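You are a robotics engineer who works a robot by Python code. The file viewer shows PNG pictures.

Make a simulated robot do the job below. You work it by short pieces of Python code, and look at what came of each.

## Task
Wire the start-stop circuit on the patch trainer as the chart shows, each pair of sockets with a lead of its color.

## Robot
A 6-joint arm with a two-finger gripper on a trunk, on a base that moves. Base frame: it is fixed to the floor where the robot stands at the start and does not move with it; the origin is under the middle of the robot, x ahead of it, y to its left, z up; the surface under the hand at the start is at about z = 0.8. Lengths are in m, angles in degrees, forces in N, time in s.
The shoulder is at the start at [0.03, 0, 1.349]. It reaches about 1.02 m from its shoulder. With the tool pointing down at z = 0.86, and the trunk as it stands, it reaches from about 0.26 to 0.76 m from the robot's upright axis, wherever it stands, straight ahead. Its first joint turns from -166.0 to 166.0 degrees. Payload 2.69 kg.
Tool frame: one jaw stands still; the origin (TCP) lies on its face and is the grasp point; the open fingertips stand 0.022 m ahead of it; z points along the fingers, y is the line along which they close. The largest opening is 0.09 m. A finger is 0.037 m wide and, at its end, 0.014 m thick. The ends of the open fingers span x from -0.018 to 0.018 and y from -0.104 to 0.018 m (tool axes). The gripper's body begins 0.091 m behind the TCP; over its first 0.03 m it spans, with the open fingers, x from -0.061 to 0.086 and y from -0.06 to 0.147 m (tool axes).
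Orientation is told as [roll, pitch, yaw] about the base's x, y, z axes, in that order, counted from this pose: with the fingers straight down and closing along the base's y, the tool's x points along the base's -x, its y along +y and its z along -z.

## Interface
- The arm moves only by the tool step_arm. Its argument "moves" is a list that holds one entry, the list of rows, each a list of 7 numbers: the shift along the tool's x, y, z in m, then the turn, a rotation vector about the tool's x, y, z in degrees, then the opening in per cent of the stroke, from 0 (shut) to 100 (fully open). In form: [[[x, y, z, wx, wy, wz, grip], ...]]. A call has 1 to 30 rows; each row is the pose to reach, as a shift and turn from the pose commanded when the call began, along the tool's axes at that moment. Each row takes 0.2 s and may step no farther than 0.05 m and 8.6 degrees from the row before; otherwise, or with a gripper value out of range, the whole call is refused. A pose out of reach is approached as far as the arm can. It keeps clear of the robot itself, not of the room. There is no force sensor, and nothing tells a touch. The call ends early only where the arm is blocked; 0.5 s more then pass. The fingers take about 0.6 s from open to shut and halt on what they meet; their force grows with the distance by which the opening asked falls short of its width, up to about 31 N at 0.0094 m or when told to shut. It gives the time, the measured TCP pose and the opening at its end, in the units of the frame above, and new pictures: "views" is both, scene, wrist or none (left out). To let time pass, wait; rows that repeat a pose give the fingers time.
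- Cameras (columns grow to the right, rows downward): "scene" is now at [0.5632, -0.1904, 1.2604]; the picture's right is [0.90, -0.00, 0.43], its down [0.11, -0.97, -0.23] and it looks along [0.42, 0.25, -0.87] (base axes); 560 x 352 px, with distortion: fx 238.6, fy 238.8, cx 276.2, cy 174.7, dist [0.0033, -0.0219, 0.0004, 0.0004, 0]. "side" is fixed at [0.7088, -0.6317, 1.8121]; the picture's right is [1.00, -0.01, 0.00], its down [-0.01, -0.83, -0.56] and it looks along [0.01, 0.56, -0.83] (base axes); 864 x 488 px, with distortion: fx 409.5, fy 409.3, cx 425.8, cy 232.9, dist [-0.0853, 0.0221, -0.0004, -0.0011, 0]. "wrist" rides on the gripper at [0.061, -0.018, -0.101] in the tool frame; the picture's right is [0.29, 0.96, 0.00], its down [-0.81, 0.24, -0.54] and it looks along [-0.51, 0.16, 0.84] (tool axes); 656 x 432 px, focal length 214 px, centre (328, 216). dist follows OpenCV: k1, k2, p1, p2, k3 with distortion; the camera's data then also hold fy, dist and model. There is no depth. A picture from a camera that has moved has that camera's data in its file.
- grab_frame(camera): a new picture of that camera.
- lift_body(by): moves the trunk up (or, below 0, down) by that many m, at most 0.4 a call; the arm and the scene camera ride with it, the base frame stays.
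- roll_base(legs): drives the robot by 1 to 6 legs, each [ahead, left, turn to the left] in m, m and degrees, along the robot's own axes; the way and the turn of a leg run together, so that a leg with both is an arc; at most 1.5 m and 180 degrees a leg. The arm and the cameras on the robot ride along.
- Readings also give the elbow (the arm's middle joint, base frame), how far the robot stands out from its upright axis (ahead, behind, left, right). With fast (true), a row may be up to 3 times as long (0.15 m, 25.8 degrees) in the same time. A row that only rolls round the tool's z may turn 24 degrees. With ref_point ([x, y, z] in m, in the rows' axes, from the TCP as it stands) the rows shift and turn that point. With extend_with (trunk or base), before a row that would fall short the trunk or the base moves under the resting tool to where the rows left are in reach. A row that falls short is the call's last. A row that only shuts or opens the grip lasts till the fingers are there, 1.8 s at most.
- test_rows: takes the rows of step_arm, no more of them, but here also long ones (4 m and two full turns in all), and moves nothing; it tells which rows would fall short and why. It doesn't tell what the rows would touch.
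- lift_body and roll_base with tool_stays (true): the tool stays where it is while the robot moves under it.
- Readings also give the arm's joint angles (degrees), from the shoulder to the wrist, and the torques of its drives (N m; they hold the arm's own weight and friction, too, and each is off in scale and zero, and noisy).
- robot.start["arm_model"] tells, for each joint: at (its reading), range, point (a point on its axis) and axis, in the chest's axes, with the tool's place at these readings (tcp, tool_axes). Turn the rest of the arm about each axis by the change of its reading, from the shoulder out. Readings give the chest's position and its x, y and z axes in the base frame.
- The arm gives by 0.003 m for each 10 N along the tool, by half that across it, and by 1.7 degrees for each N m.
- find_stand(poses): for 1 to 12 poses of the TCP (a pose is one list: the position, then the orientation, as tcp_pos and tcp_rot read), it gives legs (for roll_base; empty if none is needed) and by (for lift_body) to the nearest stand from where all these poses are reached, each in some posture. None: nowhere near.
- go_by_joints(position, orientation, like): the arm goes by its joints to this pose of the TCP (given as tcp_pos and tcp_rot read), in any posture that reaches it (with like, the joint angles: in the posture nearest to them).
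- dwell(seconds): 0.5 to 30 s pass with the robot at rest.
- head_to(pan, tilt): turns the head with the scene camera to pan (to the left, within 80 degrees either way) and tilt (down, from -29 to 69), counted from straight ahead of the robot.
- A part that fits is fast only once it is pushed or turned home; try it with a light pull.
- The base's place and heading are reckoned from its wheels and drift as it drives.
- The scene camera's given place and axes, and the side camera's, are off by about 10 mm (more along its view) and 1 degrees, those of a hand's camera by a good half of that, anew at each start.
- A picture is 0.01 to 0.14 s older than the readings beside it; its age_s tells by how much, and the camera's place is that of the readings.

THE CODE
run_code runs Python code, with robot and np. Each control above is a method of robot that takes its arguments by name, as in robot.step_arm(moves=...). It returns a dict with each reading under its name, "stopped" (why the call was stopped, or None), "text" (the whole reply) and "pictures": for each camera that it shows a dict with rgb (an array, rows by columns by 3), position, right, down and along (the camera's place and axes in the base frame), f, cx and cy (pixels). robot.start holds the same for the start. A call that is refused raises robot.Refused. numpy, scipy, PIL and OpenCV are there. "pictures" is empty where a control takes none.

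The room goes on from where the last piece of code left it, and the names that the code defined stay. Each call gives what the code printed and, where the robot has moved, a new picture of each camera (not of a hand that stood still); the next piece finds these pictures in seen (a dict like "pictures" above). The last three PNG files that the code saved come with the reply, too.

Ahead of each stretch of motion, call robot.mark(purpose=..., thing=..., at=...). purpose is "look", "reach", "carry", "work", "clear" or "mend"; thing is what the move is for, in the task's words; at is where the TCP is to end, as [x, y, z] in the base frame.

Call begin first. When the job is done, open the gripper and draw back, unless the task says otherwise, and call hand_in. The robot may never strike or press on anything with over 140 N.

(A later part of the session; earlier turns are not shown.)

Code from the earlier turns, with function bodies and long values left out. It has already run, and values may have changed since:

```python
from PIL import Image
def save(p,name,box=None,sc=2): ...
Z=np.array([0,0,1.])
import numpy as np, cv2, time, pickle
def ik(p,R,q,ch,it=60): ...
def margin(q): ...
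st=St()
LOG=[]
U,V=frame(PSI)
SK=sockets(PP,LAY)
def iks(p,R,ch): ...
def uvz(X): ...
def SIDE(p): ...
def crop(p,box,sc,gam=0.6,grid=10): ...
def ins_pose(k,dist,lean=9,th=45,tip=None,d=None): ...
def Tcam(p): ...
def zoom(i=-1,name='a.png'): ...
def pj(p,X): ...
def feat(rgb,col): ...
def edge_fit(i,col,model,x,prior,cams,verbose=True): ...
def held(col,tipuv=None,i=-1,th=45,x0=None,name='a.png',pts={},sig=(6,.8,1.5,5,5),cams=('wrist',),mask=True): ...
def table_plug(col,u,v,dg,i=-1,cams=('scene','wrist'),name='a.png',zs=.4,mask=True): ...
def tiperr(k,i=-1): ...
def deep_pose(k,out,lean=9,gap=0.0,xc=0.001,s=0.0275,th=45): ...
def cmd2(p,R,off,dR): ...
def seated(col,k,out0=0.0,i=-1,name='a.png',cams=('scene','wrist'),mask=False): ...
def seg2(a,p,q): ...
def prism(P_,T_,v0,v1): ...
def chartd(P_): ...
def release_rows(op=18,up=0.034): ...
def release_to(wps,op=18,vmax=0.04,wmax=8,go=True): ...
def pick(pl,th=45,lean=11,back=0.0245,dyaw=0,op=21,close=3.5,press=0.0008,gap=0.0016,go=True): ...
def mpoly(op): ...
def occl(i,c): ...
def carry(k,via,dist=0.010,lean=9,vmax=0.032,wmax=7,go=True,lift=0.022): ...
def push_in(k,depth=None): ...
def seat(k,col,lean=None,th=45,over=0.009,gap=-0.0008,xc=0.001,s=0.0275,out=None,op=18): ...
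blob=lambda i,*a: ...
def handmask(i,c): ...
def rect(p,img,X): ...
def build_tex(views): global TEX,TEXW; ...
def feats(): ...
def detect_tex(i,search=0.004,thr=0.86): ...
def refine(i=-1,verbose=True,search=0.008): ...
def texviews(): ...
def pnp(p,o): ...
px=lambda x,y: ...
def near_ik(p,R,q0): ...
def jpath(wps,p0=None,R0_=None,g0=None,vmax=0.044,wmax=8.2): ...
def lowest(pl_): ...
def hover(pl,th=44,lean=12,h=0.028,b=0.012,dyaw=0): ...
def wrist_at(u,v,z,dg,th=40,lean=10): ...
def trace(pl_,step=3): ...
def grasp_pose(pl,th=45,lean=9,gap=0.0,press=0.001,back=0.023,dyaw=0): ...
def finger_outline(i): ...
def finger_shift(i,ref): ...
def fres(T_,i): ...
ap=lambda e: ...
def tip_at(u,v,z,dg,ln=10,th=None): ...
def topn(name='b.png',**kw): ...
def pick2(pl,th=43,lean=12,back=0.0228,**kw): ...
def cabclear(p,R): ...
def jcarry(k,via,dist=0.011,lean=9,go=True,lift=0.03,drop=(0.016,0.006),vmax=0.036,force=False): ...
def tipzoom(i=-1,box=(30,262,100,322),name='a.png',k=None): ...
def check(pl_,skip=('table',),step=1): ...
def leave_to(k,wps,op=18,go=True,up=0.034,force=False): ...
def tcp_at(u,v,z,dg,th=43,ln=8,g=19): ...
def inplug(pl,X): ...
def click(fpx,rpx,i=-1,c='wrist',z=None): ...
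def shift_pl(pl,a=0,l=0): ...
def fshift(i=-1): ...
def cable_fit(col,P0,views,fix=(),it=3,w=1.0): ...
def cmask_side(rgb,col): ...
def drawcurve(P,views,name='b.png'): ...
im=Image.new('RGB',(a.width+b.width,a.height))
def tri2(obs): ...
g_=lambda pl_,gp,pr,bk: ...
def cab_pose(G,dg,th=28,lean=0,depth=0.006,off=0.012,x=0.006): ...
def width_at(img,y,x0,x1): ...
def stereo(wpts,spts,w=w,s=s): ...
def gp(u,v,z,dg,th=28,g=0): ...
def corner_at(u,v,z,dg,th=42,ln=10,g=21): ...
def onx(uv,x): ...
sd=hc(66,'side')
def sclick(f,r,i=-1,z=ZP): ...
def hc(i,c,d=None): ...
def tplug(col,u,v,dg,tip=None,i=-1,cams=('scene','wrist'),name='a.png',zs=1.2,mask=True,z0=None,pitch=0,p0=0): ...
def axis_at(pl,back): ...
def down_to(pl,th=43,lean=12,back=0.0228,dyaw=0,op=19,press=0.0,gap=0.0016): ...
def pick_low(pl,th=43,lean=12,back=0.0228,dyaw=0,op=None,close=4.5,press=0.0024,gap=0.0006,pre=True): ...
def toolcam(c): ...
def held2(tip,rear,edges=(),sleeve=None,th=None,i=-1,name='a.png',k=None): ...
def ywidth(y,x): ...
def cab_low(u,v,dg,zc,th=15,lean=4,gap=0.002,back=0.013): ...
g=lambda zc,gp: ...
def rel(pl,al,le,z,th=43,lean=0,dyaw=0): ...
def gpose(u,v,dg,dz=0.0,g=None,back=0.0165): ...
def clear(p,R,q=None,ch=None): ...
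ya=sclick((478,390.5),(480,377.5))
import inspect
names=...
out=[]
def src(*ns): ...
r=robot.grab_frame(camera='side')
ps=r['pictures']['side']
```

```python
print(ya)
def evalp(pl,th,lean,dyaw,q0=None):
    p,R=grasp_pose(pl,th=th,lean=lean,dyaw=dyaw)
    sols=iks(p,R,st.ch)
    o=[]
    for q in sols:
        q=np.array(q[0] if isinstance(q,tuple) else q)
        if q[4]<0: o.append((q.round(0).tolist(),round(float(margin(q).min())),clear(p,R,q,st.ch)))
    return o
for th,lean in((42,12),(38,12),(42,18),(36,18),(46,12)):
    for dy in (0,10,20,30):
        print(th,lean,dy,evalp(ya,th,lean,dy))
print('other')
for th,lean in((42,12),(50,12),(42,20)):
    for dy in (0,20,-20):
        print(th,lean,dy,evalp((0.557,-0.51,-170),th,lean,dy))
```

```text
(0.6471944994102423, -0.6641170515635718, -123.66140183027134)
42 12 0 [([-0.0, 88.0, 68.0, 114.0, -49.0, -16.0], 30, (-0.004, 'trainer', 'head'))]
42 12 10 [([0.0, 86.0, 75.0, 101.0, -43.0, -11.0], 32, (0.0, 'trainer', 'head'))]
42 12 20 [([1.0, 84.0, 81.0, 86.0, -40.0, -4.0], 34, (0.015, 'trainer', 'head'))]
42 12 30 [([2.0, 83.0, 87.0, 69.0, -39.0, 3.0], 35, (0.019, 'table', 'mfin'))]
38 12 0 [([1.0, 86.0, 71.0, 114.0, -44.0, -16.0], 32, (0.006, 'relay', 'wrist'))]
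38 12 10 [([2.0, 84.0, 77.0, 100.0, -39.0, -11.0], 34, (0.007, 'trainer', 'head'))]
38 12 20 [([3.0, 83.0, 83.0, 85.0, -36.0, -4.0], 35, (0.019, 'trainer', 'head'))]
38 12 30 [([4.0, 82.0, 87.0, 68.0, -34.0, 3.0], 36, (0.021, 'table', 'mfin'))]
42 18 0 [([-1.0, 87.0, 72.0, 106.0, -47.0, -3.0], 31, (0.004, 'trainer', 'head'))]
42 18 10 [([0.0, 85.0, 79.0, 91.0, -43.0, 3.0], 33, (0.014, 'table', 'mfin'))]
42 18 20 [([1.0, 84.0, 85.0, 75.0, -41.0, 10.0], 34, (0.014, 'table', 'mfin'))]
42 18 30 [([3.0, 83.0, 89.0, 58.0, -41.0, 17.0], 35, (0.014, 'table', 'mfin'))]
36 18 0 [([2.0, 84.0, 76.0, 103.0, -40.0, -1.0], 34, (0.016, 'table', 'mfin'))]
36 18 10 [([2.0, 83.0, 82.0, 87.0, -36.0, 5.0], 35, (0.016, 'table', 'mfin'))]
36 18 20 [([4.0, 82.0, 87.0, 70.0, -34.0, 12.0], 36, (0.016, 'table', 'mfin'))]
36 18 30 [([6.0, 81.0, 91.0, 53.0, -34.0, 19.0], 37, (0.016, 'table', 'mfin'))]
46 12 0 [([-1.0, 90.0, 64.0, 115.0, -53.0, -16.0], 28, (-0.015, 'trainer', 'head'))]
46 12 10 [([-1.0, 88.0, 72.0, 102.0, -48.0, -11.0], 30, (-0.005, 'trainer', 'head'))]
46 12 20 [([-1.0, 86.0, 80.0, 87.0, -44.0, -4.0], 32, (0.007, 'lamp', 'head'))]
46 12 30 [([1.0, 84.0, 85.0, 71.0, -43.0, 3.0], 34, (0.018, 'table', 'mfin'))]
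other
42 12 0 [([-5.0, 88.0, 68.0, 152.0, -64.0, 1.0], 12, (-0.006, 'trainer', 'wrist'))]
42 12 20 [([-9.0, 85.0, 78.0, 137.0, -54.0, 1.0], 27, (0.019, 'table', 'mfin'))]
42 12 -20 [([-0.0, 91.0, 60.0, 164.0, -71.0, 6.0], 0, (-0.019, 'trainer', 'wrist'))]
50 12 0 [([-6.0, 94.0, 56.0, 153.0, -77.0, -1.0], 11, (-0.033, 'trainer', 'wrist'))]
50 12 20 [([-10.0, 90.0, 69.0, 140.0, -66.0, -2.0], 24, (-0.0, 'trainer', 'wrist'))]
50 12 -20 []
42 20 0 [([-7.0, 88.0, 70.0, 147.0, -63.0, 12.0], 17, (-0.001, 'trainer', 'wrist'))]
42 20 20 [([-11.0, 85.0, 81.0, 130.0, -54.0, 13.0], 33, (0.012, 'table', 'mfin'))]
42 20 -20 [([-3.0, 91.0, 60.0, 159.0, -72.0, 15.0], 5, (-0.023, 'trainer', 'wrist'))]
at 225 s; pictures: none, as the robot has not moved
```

```python
for th,lean,dy in((39,14,8),(39,14,12),(38,13,10),(38,14,10),(40,13,15)):
    print(th,lean,dy,evalp(ya,th,lean,dy))
ph,Rh=hover(ya,th=38,lean=14,h=0.028,dyaw=12)
print(uvz(ph).round(3),uvz(st.p).round(3))
wps=[tcp_at(0.71,-0.40,1.045,-15,44,9),tcp_at(0.645,-0.56,0.97,-66,40,12),(ph+0.04*Z,Rh,21),(ph,Rh,21)]
pl_=leave_to(7,wps,op=18.5,go=False);trace(pl_)
```

```text
39 14 8 [([1.0, 85.0, 77.0, 100.0, -40.0, -7.0], 33, (0.008, 'trainer', 'head'))]
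39 14 12 [([1.0, 84.0, 79.0, 94.0, -39.0, -5.0], 34, (0.012, 'trainer', 'head'))]
38 13 10 [([2.0, 84.0, 78.0, 98.0, -39.0, -8.0], 34, (0.009, 'trainer', 'head'))]
38 14 10 [([2.0, 84.0, 79.0, 96.0, -39.0, -6.0], 34, (0.012, 'trainer', 'head'))]
40 13 15 [([1.0, 84.0, 80.0, 91.0, -39.0, -5.0], 34, (0.012, 'trainer', 'head'))]
[ 0.668 -0.636  0.855] [ 0.763 -0.291  1.013]
rows 16 clear (0.002, 'trainer', 'head') joint margin 20.2 max step 12.8 min|q5| 38.0 end q [  1.  80.  82.  96. -38.  -6.]
lowest finger z 0.871
0 [ 0.761 -0.293  1.012] [-16.  55. 118. -14. -40.  14.] (0.004, 'plug7', 'ffin')
3 [ 0.737 -0.318  1.045] [-13.  50. 124. -14. -39.  14.] (0.044, 'plug7', 'ffin')
6 [ 0.703 -0.436  1.038] [ -4.  50. 126.  -4. -41.  14.] (0.086, 'trainer', 'ffin')
9 [ 0.673 -0.517  1.001] [ -0.  55. 123.  15. -40.  16.] (0.076, 'relay', 'head')
12 [ 0.638 -0.572  0.962] [  1.  61. 117.  38. -40.  17.] (0.062, 'relay', 'head')
15 [ 0.633 -0.62   0.942] [  1.  66. 105.  72. -39.   5.] (0.032, 'relay', 'head')
18 [ 0.67  -0.637  0.872] [  1.  78.  84.  97. -38.  -7.] (0.002, 'trainer', 'head')
19 [ 0.668 -0.636  0.855] [  1.  80.  82.  96. -38.  -6.] (0.004, 'trainer', 'head')
at 225 s; pictures: none, as the robot has not moved
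```

```python
ph,Rh=hover(ya,th=38,lean=14,h=0.028,b=0.002,dyaw=14)
print(uvz(ph).round(3))
wps=[tcp_at(0.71,-0.40,1.045,-15,44,9),tcp_at(0.645,-0.56,0.97,-66,40,12),(ph+0.04*Z-0.006*U,Rh,22),(ph,Rh,22)]
pl_=leave_to(7,wps,op=18.5,go=False);trace(pl_)
```

```text
[ 0.662 -0.644  0.855]
rows 16 clear (0.012, 'trainer', 'head') joint margin 20.2 max step 12.0 min|q5| 37.0 end q [  2.  80.  84.  92. -37.  -4.]
lowest finger z 0.869
0 [ 0.761 -0.293  1.012] [-16.  55. 118. -14. -40.  14.] (0.004, 'plug7', 'ffin')
3 [ 0.737 -0.317  1.045] [-13.  50. 124. -14. -39.  14.] (0.043, 'plug7', 'ffin')
6 [ 0.703 -0.434  1.039] [ -4.  50. 126.  -4. -41.  14.] (0.086, 'relay', 'mfin')
9 [ 0.675 -0.512  1.002] [ -1.  55. 123.  15. -40.  16.] (0.078, 'relay', 'head')
12 [ 0.639 -0.57   0.964] [  1.  60. 118.  37. -40.  17.] (0.063, 'relay', 'head')
15 [ 0.625 -0.621  0.94 ] [  2.  66. 106.  68. -39.   7.] (0.042, 'relay', 'head')
18 [ 0.662 -0.645  0.872] [  2.  77.  86.  91. -37.  -4.] (0.013, 'trainer', 'head')
19 [ 0.662 -0.644  0.855] [  2.  80.  84.  92. -37.  -4.] (0.012, 'trainer', 'head')
at 225 s; pictures: none, as the robot has not moved
```

```python
robot.mark(purpose='reach',thing='yellow lead for 2-4, first plug',at=[float(a) for a in ph])
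pl_=leave_to(7,wps,op=18.5,go=True)
```

```text
rows 16 clear (0.012, 'trainer', 'head') joint margin 20.2 max step 12.0 min|q5| 37.0 end q [  2.  80.  84.  92. -37.  -4.]
lowest finger z 0.869
t 229.5 tcp uvz [ 0.6624 -0.6459  0.853 ] err mm [ 0.  -1.4 -1.6] deg [-0.03 -0.02  0.05] op 0.0194 q [  1.5  79.1  84.8  90.5 -37.6  -3.1] tq [ -0.94 -32.86  -5.13  -0.23  -1.76   0.51] log 85
log 85 {'w': ([], 0), 's': ([], 0)} d mm [0. 0. 0.] sd [0.7 0.7 0.7] chi None
hand-cmd mm [ 0.  -0.9 -1. ] deg [-0.05  0.01  0.09] corner z 0.8266
at 230 s; pictures: scene, wrist, side
```

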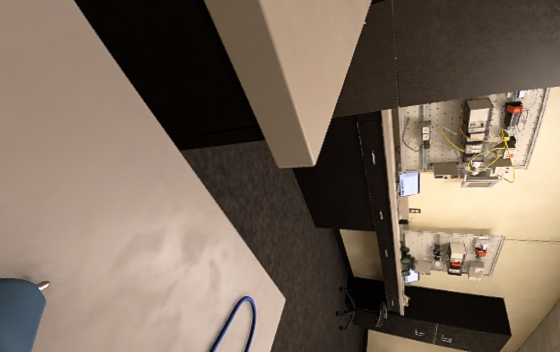

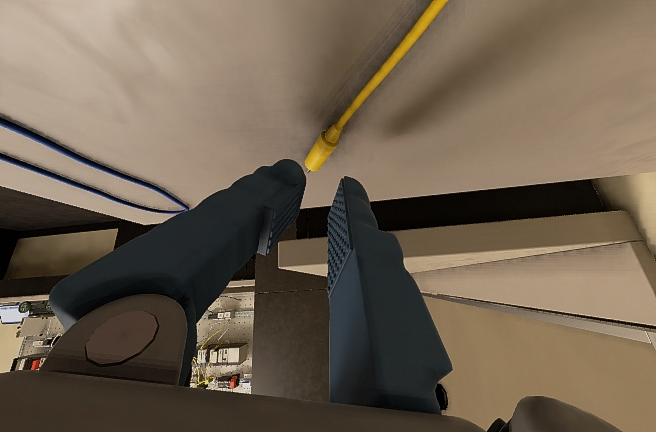

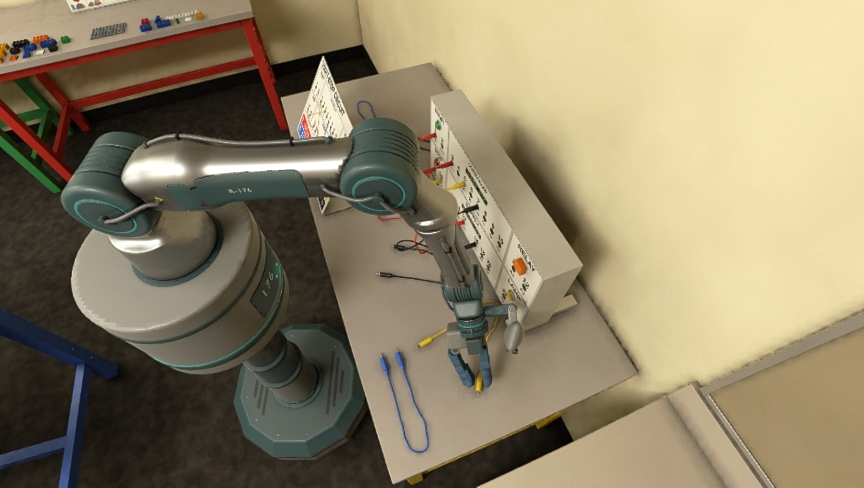

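```python
c0=click((311,167),(331,136));print(c0)
pl=tplug('y',*c0,cams=('wrist',),zs=0.05)
print(ya, fshift())
```

```text
click len 0.0379
(np.float64(0.6471097432680363), np.float64(-0.6700083378581744), -120.04822267391619)
  edges {'wrist': 75} median px 0.19 sd [0.1 0.2 0.3 0.1 0. ]
plug u,v,dir,z,pitch [   0.6493   -0.6649 -121.1801    0.8066   -0.0002] moved [ 2.2  5.1 -1.1 -0.  -0. ]
scene shift (array([4.9916, 4.6663]), np.float64(0.20604259431703326))
(0.6471944994102423, -0.6641170515635718, -123.66140183027134) [4.9916 4.6663]
at 230 s; pictures: a.png
```

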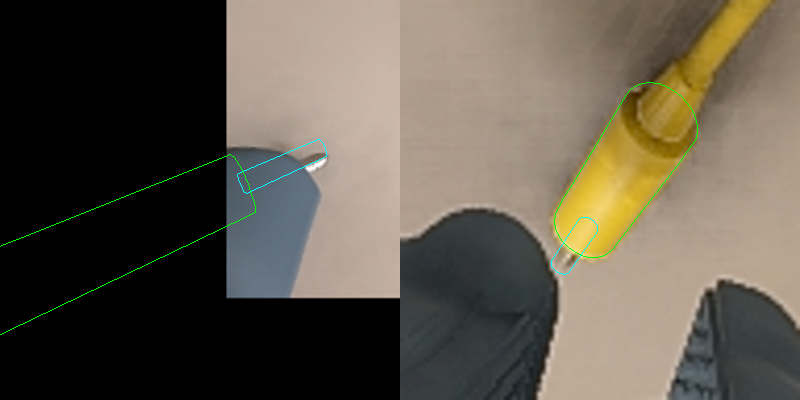

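```python
pg,Rg=grasp_pose(pl,th=39,lean=14,dyaw=11,back=0.023,gap=0.0024,press=0.0028)
print(clear(pg,Rg,ik(pg,Rg,st.q,st.ch)[0],st.ch))
robot.mark(purpose='reach',thing='yellow lead for 2-4, first plug',at=[float(a) for a in pg])
pick2(pl,th=39,lean=14,back=0.023,dyaw=11,op=22,gap=0.0024,press=0.0028)
```

```text
(0.01, 'trainer', 'head')
rows 6 clear (0.01, 'trainer', 'head') joint margin 34.1 max step 1.7 min|q5| 38.0 end q [  1.  84.  79.  92. -39.  -4.]
t 231.4 tcp uvz [ 0.6637 -0.645   0.8259] err mm [ 1.2 -0.   0.2] deg [-0.03  0.17  0.  ] op 0.0083 q [  1.1  83.5  79.9  92.3 -38.8  -4. ] tq [ -0.58 -32.13  -4.9   -0.09  -1.48   0.31] log 86
log 86 {'w': ([], 0), 's': ([], 0)} d mm [0. 0. 0.] sd [0.7 0.7 0.7] chi None
hand-cmd mm [1.1 0.2 0.7] deg [-0.02  0.21  0.02] corner z 0.7994
at 231 s; pictures: scene, wrist, side, a.png
```

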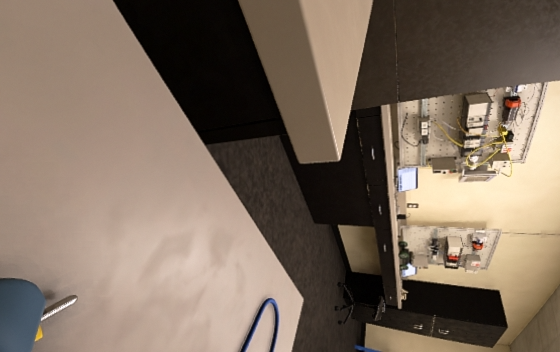

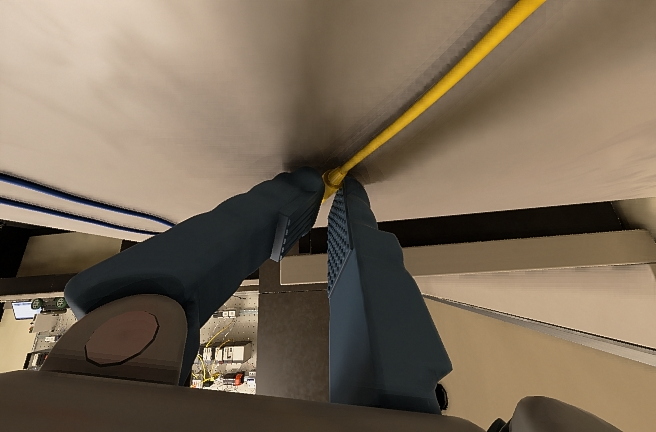

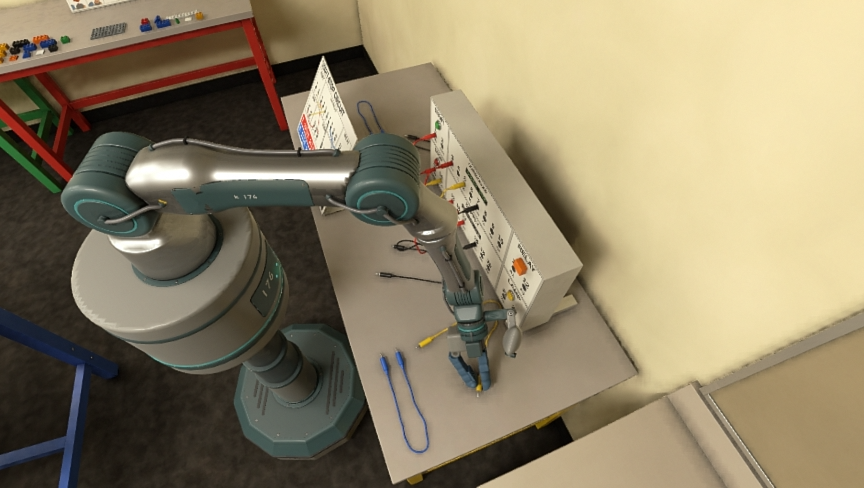

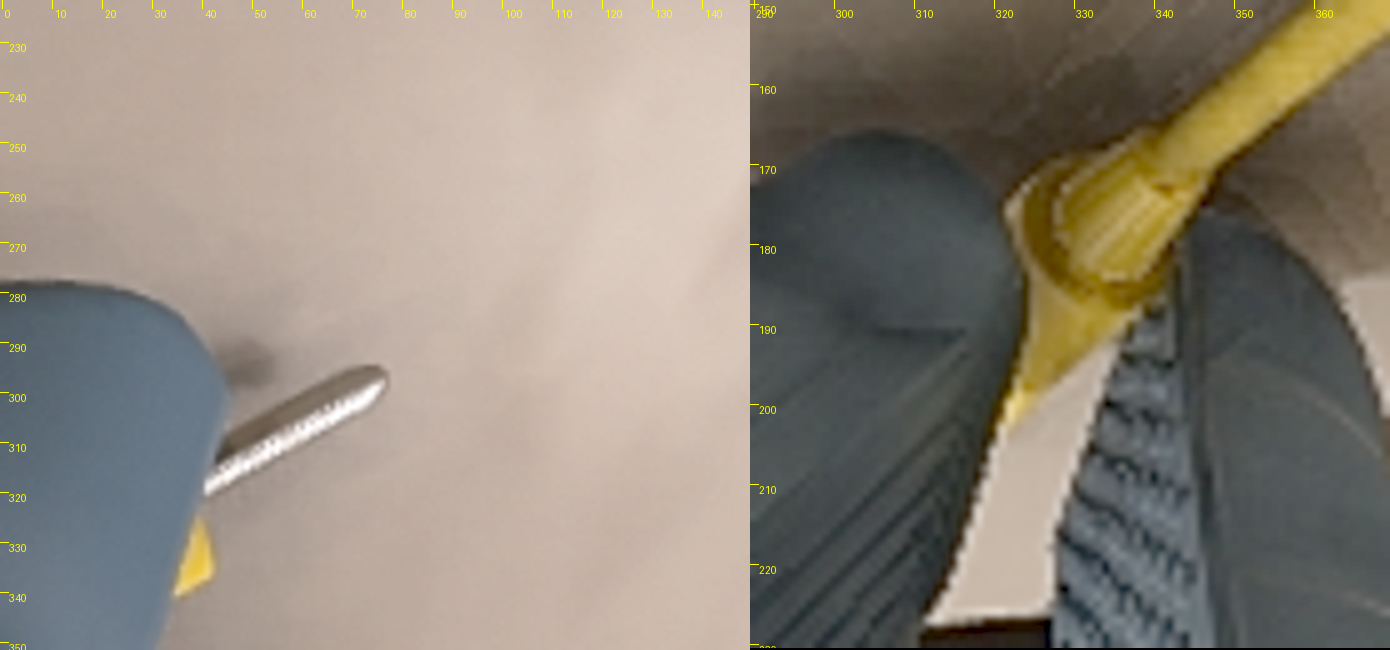

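```python
s_=fshift()
held('y',np.array((76.5,296.5))-s_,th=39)
for P in ((0.61,-0.44,-118),(0.60,-0.45,-130),(0.58,-0.46,-140),(0.58,-0.43,-110)):
    print(P,evalp(P,40,13,0),evalp(P,40,13,12))
for ln in (-4,0,2,5,9):
    for dist in (0.011,-0.008):
        p,R=ins_pose(4,dist,ln,st.th);q=near_ik(p,R,st.q);q=q[0] if isinstance(q,tuple) else q
        print(ln,dist,np.round(q),clear(p,R,q,st.ch))
```

```text
scene shift (array([5.1799, 4.5799]), np.float64(0.14238923025018013))
  edges {'wrist': 37} median px 0.29 sd [0.1 0.1 0.2 0.4 0.3]
held x [-0.4 -0.8  4.5  0.7 -9.9] tip [-0.0174 -0.0123  0.0356] world tip [ 0.6437 -0.6758  0.8073] dir [-0.5008 -0.8651 -0.0291]
(0.61, -0.44, -118) [([-23.0, 82.0, 90.0, 114.0, -44.0, 9.0], 36, (0.019, 'table', 'mfin'))] [([-23.0, 81.0, 96.0, 98.0, -42.0, 15.0], 37, (0.019, 'table', 'mfin'))]
(0.6, -0.45, -130) [([-20.0, 83.0, 86.0, 126.0, -48.0, 5.0], 35, (0.0, 'plug7', 'wrist'))] [([-21.0, 81.0, 92.0, 112.0, -44.0, 10.0], 37, (0.019, 'table', 'mfin'))]
(0.58, -0.46, -140) [([-17.0, 83.0, 84.0, 132.0, -50.0, 5.0], 32, (-0.006, 'plug7', 'wrist'))] [([-19.0, 82.0, 90.0, 120.0, -45.0, 9.0], 36, (0.019, 'table', 'mfin'))]
(0.58, -0.43, -110) [([-25.0, 80.0, 100.0, 100.0, -42.0, 20.0], 38, (0.019, 'table', 'mfin'))] [([-25.0, 80.0, 105.0, 82.0, -42.0, 28.0], 38, (0.019, 'table', 'mfin'))]
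-4 0.011 [-34.  52. 117.  12. -27. -10.] (0.018, 'plug5', 'mfin')
-4 -0.008 [-33.  52. 114.  12. -24. -11.] (0.015, 'plug5', 'mfin')
0 0.011 [-32.  52. 117.   2. -27.  -0.] (0.016, 'plug5', 'mfin')
0 -0.008 [-31.  52. 114.   2. -25.  -0.] (0.013, 'plug5', 'mfin')
2 0.011 [-31.  52. 118.  -2. -28.   4.] (0.015, 'plug5', 'mfin')
2 -0.008 [-30.  53. 114.  -3. -26.   4.] (0.012, 'plug5', 'mfin')
5 0.011 [-30.  52. 118.  -9. -29.  10.] (0.013, 'plug5', 'mfin')
5 -0.008 [-29.  53. 114. -10. -27.  11.] (0.01, 'plug5', 'mfin')
9 0.011 [-28.  52. 118. -16. -31.  18.] (0.011, 'plug5', 'mfin')
9 -0.008 [-28.  53. 115. -18. -29.  20.] (0.007, 'plug5', 'mfin')
at 231 s; pictures: a.png
```

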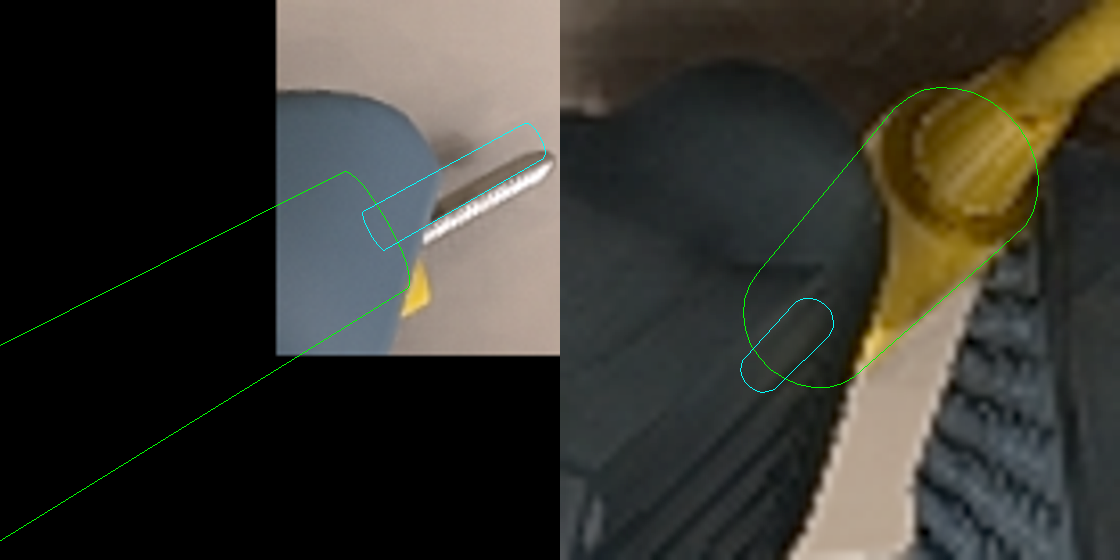

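```python
via=[tip_at(0.60,-0.63,0.93,-100,11),tip_at(0.62,-0.46,1.0,-55,7),tip_at(0.66,-0.24,1.035,-15,3),tip_at(0.72,-0.18,1.025,-2,2)]
pl_=jcarry(4,via,lean=2,lift=0.02,go=False);trace(pl_,2)
```

```text
rows 22 clear (0.01, 'trainer', 'head') joint margin 9.3 max step 12.5 min|q5| 28.0 end q [-31.  52. 118.  -2. -28.   4.]
0 [ 0.663 -0.645  0.843] [  1.  81.  82.  92. -39.  -4.] (0.01, 'trainer', 'head')
2 [ 0.641 -0.627  0.907] [  0.  71.  95.  87. -38.  -1.] (0.013, 'relay', 'head')
4 [ 0.61  -0.588  0.956] [ -2.  62. 111.  75. -38.   5.] (0.05, 'relay', 'head')
6 [ 0.597 -0.535  0.985] [ -6.  56. 123.  60. -40.  11.] (0.087, 'relay', 'head')
8 [ 0.598 -0.475  1.005] [-11.  53. 131.  46. -42.  14.] (0.121, 'chest', 'wrist')
10 [ 0.613 -0.409  1.022] [-17.  50. 135.  37. -43.  16.] (0.103, 'chest', 'wrist')
12 [ 0.628 -0.342  1.037] [-24.  47. 136.  34. -43.  14.] (0.1, 'chest', 'wrist')
14 [ 0.632 -0.273  1.049] [-32.  45. 137.  31. -42.  11.] (0.099, 'chest', 'wrist')
16 [ 0.633 -0.211  1.051] [-37.  44. 137.  26. -40.   5.] (0.103, 'chest', 'wrist')
18 [ 0.686 -0.166  1.042] [-38.  47. 128.  19. -34.   1.] (0.077, 'plug5', 'mfin')
20 [ 0.734 -0.171  1.028] [-31.  50. 120.  -2. -29.   4.] (0.026, 'plug5', 'mfin')
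21 [ 0.747 -0.171  1.023] [-31.  52. 118.  -2. -28.   4.] (0.015, 'plug5', 'mfin')
at 231 s; pictures: none, as the robot has not moved
```

```python
via=[tip_at(0.60,-0.63,0.93,-100,11),tip_at(0.625,-0.46,1.0,-55,7),tip_at(0.67,-0.24,1.035,-15,3),tip_at(0.725,-0.18,1.022,-2,2)]
robot.mark(purpose='carry',thing='yellow plug to socket 4',at=[float(a) for a in ins_pose(4,0.011,2,st.th)[0]])
pl_=jcarry(4,via,lean=2,lift=0.02,go=True)
```

```text
rows 22 clear (0.01, 'trainer', 'head') joint margin 10.8 max step 12.4 min|q5| 28.0 end q [-31.  52. 118.  -2. -28.   4.]
t 236.3 tcp uvz [ 0.7457 -0.169   1.0243] err mm [-1.   1.7  1.1] deg [0.07 0.06 0.01] op 0.0083 q [-31.1  51.3 117.9  -1.9 -28.    3.9] tq [  0.21 -28.2   -4.24   0.08  -2.1    0.47] log 87
log 87 {'w': ([2, 6, 8], 21), 's': ([4], 5)} d mm [ 0.1 -0.3 -0.5] sd [0.07 0.08 0.08] chi 0.68
hand-cmd mm [-0.6  1.4  0.7] deg [ 0.01 -0.    0.06] corner z 0.9955
at 237 s; pictures: scene, wrist, side, a.png
```

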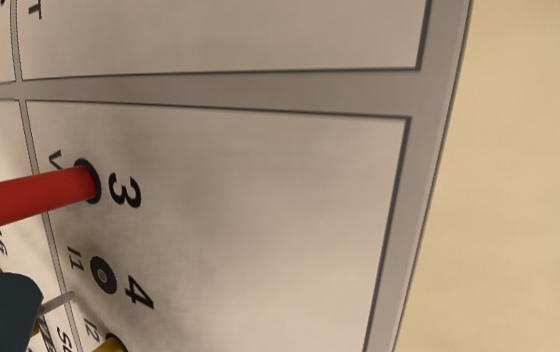

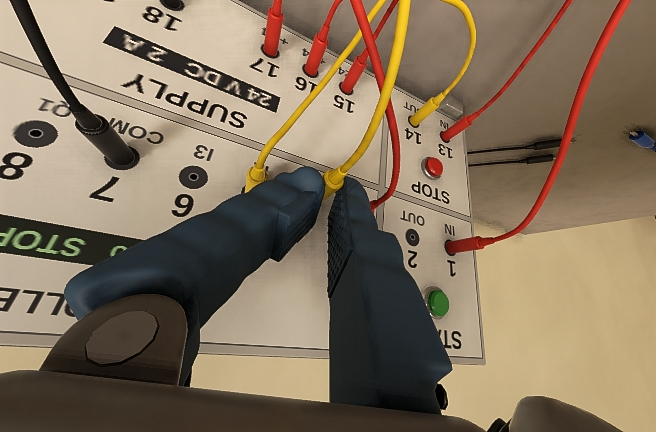

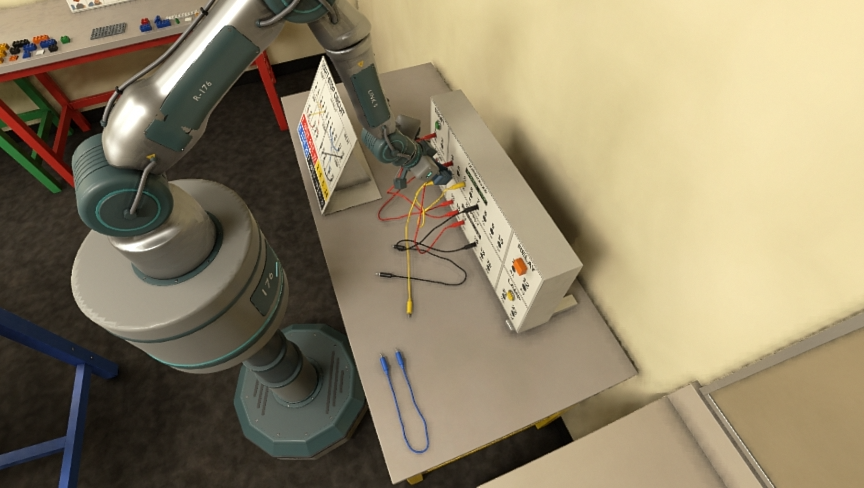

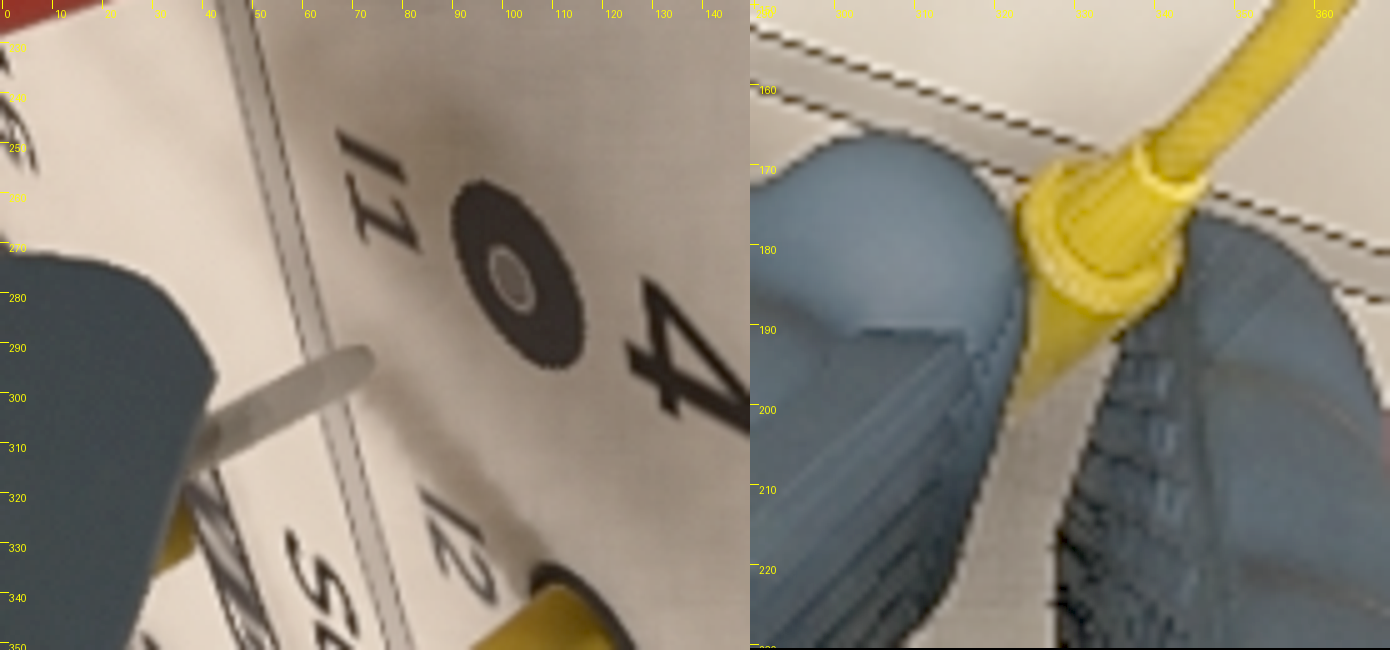

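```python
print(fshift())
held('y',(74,292.5),th=39,x0=st.hx,pts={4:SK[4]})
tiperr(4)
import dis,io,contextlib
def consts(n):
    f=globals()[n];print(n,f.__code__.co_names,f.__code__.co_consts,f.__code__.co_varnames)
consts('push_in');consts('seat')
```

```text
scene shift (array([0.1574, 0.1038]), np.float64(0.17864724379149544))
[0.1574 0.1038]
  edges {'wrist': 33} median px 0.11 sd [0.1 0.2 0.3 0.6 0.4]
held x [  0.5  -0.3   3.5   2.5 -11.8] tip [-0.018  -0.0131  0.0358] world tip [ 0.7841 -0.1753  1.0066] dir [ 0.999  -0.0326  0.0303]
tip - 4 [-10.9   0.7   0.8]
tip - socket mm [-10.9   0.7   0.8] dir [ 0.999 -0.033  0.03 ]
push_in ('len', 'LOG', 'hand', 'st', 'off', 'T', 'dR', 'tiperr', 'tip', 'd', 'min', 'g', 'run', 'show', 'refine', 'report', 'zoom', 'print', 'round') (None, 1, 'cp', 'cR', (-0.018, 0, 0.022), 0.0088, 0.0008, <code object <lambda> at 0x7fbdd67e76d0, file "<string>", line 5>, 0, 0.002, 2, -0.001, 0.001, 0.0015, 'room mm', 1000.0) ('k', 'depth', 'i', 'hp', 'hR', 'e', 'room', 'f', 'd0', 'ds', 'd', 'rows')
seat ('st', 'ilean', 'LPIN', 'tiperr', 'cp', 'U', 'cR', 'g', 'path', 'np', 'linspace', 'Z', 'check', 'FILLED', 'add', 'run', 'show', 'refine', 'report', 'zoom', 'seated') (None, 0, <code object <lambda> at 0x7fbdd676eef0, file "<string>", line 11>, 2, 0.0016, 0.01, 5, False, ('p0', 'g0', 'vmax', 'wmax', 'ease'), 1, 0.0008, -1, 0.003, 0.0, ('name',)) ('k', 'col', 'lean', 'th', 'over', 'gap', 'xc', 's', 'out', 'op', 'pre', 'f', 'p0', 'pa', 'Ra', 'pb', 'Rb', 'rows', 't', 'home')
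at 237 s; pictures: a.png
```

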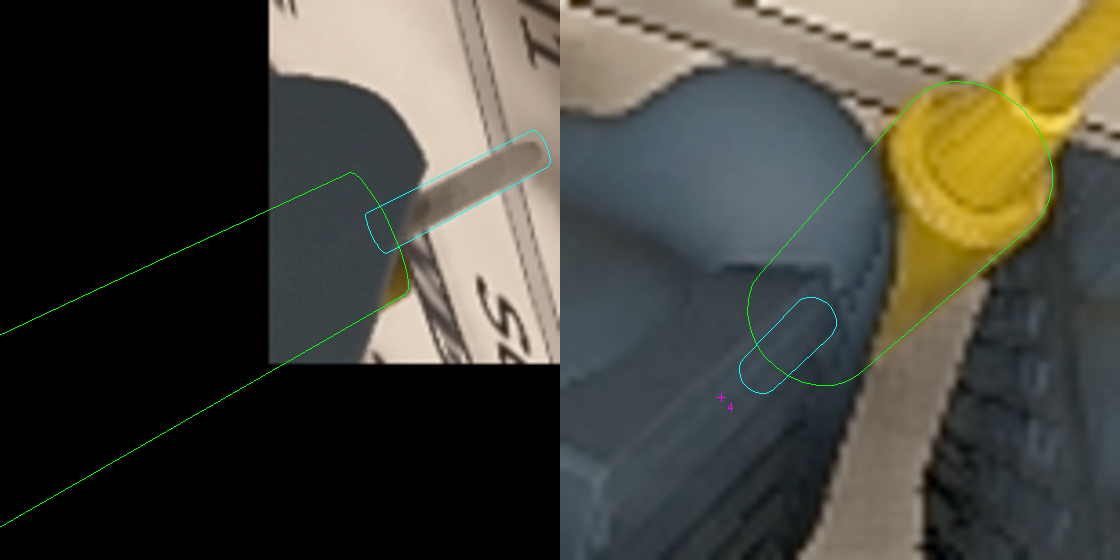

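```python
robot.mark(purpose='work',thing='yellow plug into socket 4',at=[float(a) for a in st.p+0.018*U])
push_in(4,0.007)
```

```text
tip - socket mm [-10.9   0.7   0.8] dir [ 0.999 -0.033  0.03 ]
t 237.9 tcp uvz [ 0.7646 -0.1731  1.0239] err mm [-1.8 -0.6  0.4] deg [-0.17  0.28 -0.02] op 0.0079 q [-29.8  51.7 113.7  -7.8 -22.4   6.9] tq [ -0.89 -29.86  -7.37   0.39  -2.96   0.45] log 88
log 88 {'w': ([2, 6], 19), 's': ([], 3)} d mm [0.4 0.7 0.1] sd [0.11 0.08 0.08] chi 1.07
hand-cmd mm [-1.5  0.2  0.7] deg [-0.08  0.15  0.12] corner z 0.996
tip - socket mm [ 7.5 -1.2 -0. ] dir [ 1.     0.001 -0.003]
room mm 10.7
at 238 s; pictures: scene, wrist, side, a.png
```

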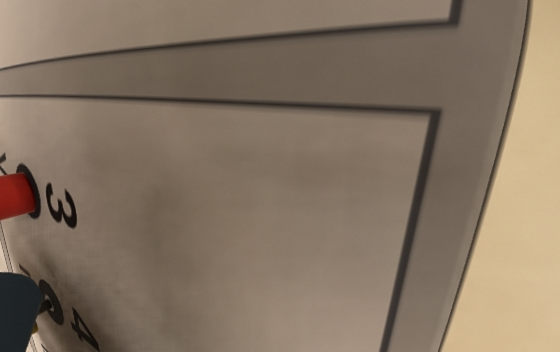

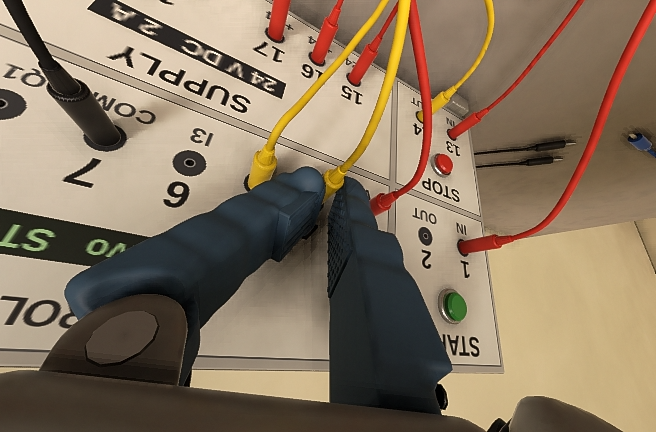

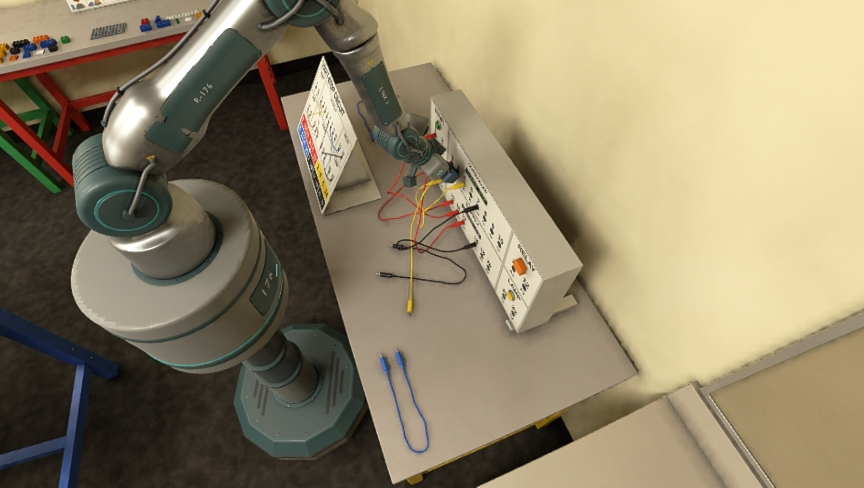

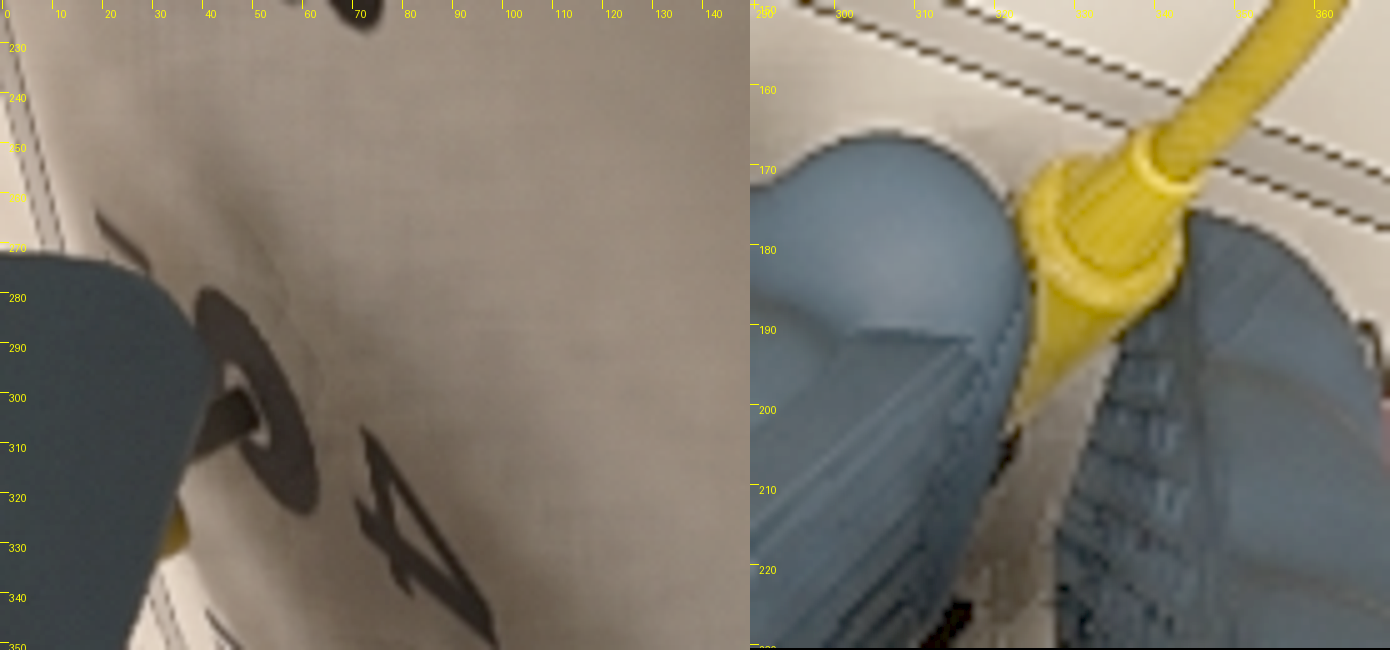

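```python
robot.mark(purpose='work',thing='press the yellow plug home in socket 4',at=[float(a) for a in deep_pose(4,0,lean=2)[0]])
seat(4,'y',lean=2,th=45,op=17.5)
```

```text
tip - socket mm [ 7.5 -1.2 -0. ] dir [ 1.     0.001 -0.003]
rows 14 clear (0.007, 'plug5', 'mfin') joint margin 30.2 max step 9.3 min|q5| 23.0 end q [-34.  56. 116.  14. -37.   0.]
t 242.4 tcp uvz [ 0.7638 -0.1708  1.0114] err mm [ 2.2  2.2 -0.3] deg [-0.14  0.17  0.56] op 0.0108 q [-34.1  55.4 116.3  13.6 -37.1   0.1] tq [  1.32 -28.31  -2.91   1.08  -1.68   0.49] log 89
log 89 {'w': ([2, 6], 24), 's': ([], 2)} d mm [ 0.2 -0.6 -0.3] sd [0.07 0.09 0.06] chi 0.81
hand-cmd mm [ 2.6  1.5 -0.1] deg [-0.07  0.04  0.59] corner z 0.9835
  edges {'scene': 20, 'wrist': 28} median px 0.24 sd [0.1 0.5 0.4 0.1 0.1]
socket 4 gap mm 0.3 pitch,yaw [ 0.9 -1.5] off [-0.4 -0.4]
at 242 s; pictures: scene, wrist, side, a.png
```

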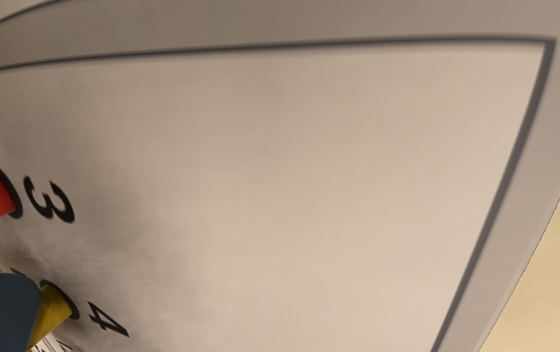

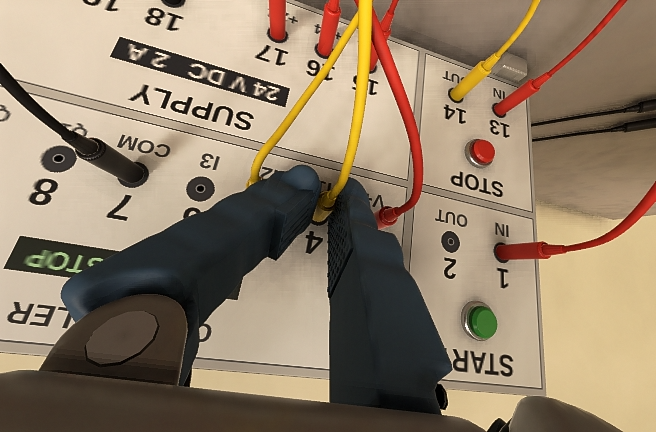

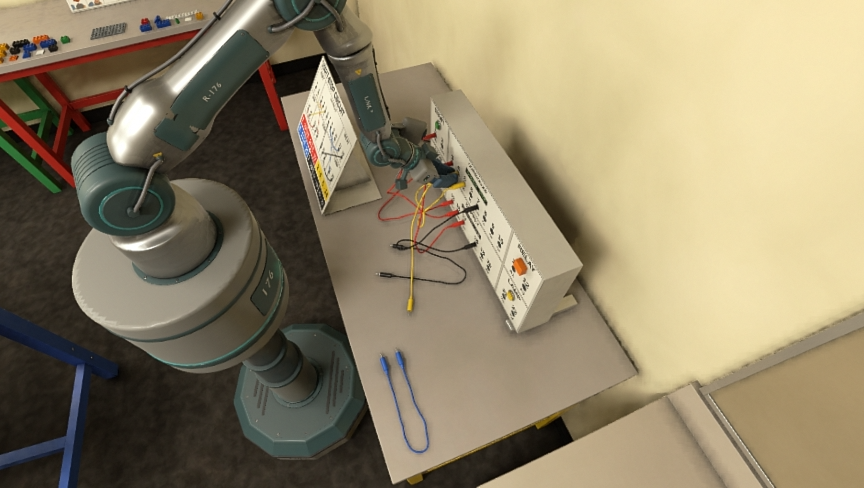

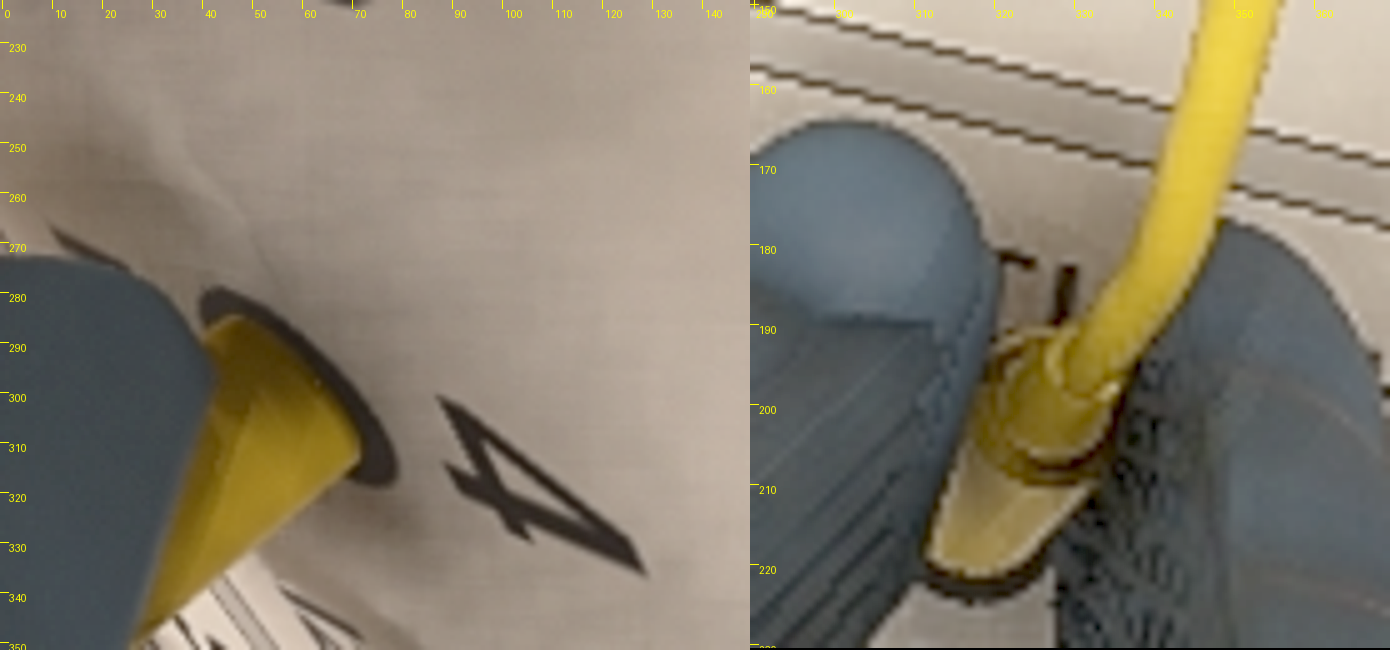

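```python
sd=hc(len(LOG)-1,'side')
im=crop(sd,(365,185,495,330),7,0.7,10)
(im if hasattr(im,'save') else Image.fromarray(im)).save('a.png')
topn('b.png')
```

```text
Traceback (most recent call last):
  File "code183", line 1, in <module>
    sd=hc(len(LOG)-1,'side')
  File "code139", line 2, in hc
    if c=='side': return SIDE(LOG[i]['pics']['side'])
                              ~~~~~~~~~~~~~~^^^^^^^^
KeyError: 'side'
at 242 s; pictures: none, as the robot has not moved
```

```python
def sidepic(): 
    return SIDE(robot.grab_frame(camera='side')['pictures']['side'])
sd=sidepic()
im=crop(sd,(365,185,495,330),7,0.7,10)
print(type(im))
(im if hasattr(im,'save') else Image.fromarray(im)).save('a.png')
topn('b.png')
```

```text
<class 'PIL.Image.Image'>
at 242 s; pictures: a.png, b.png
```

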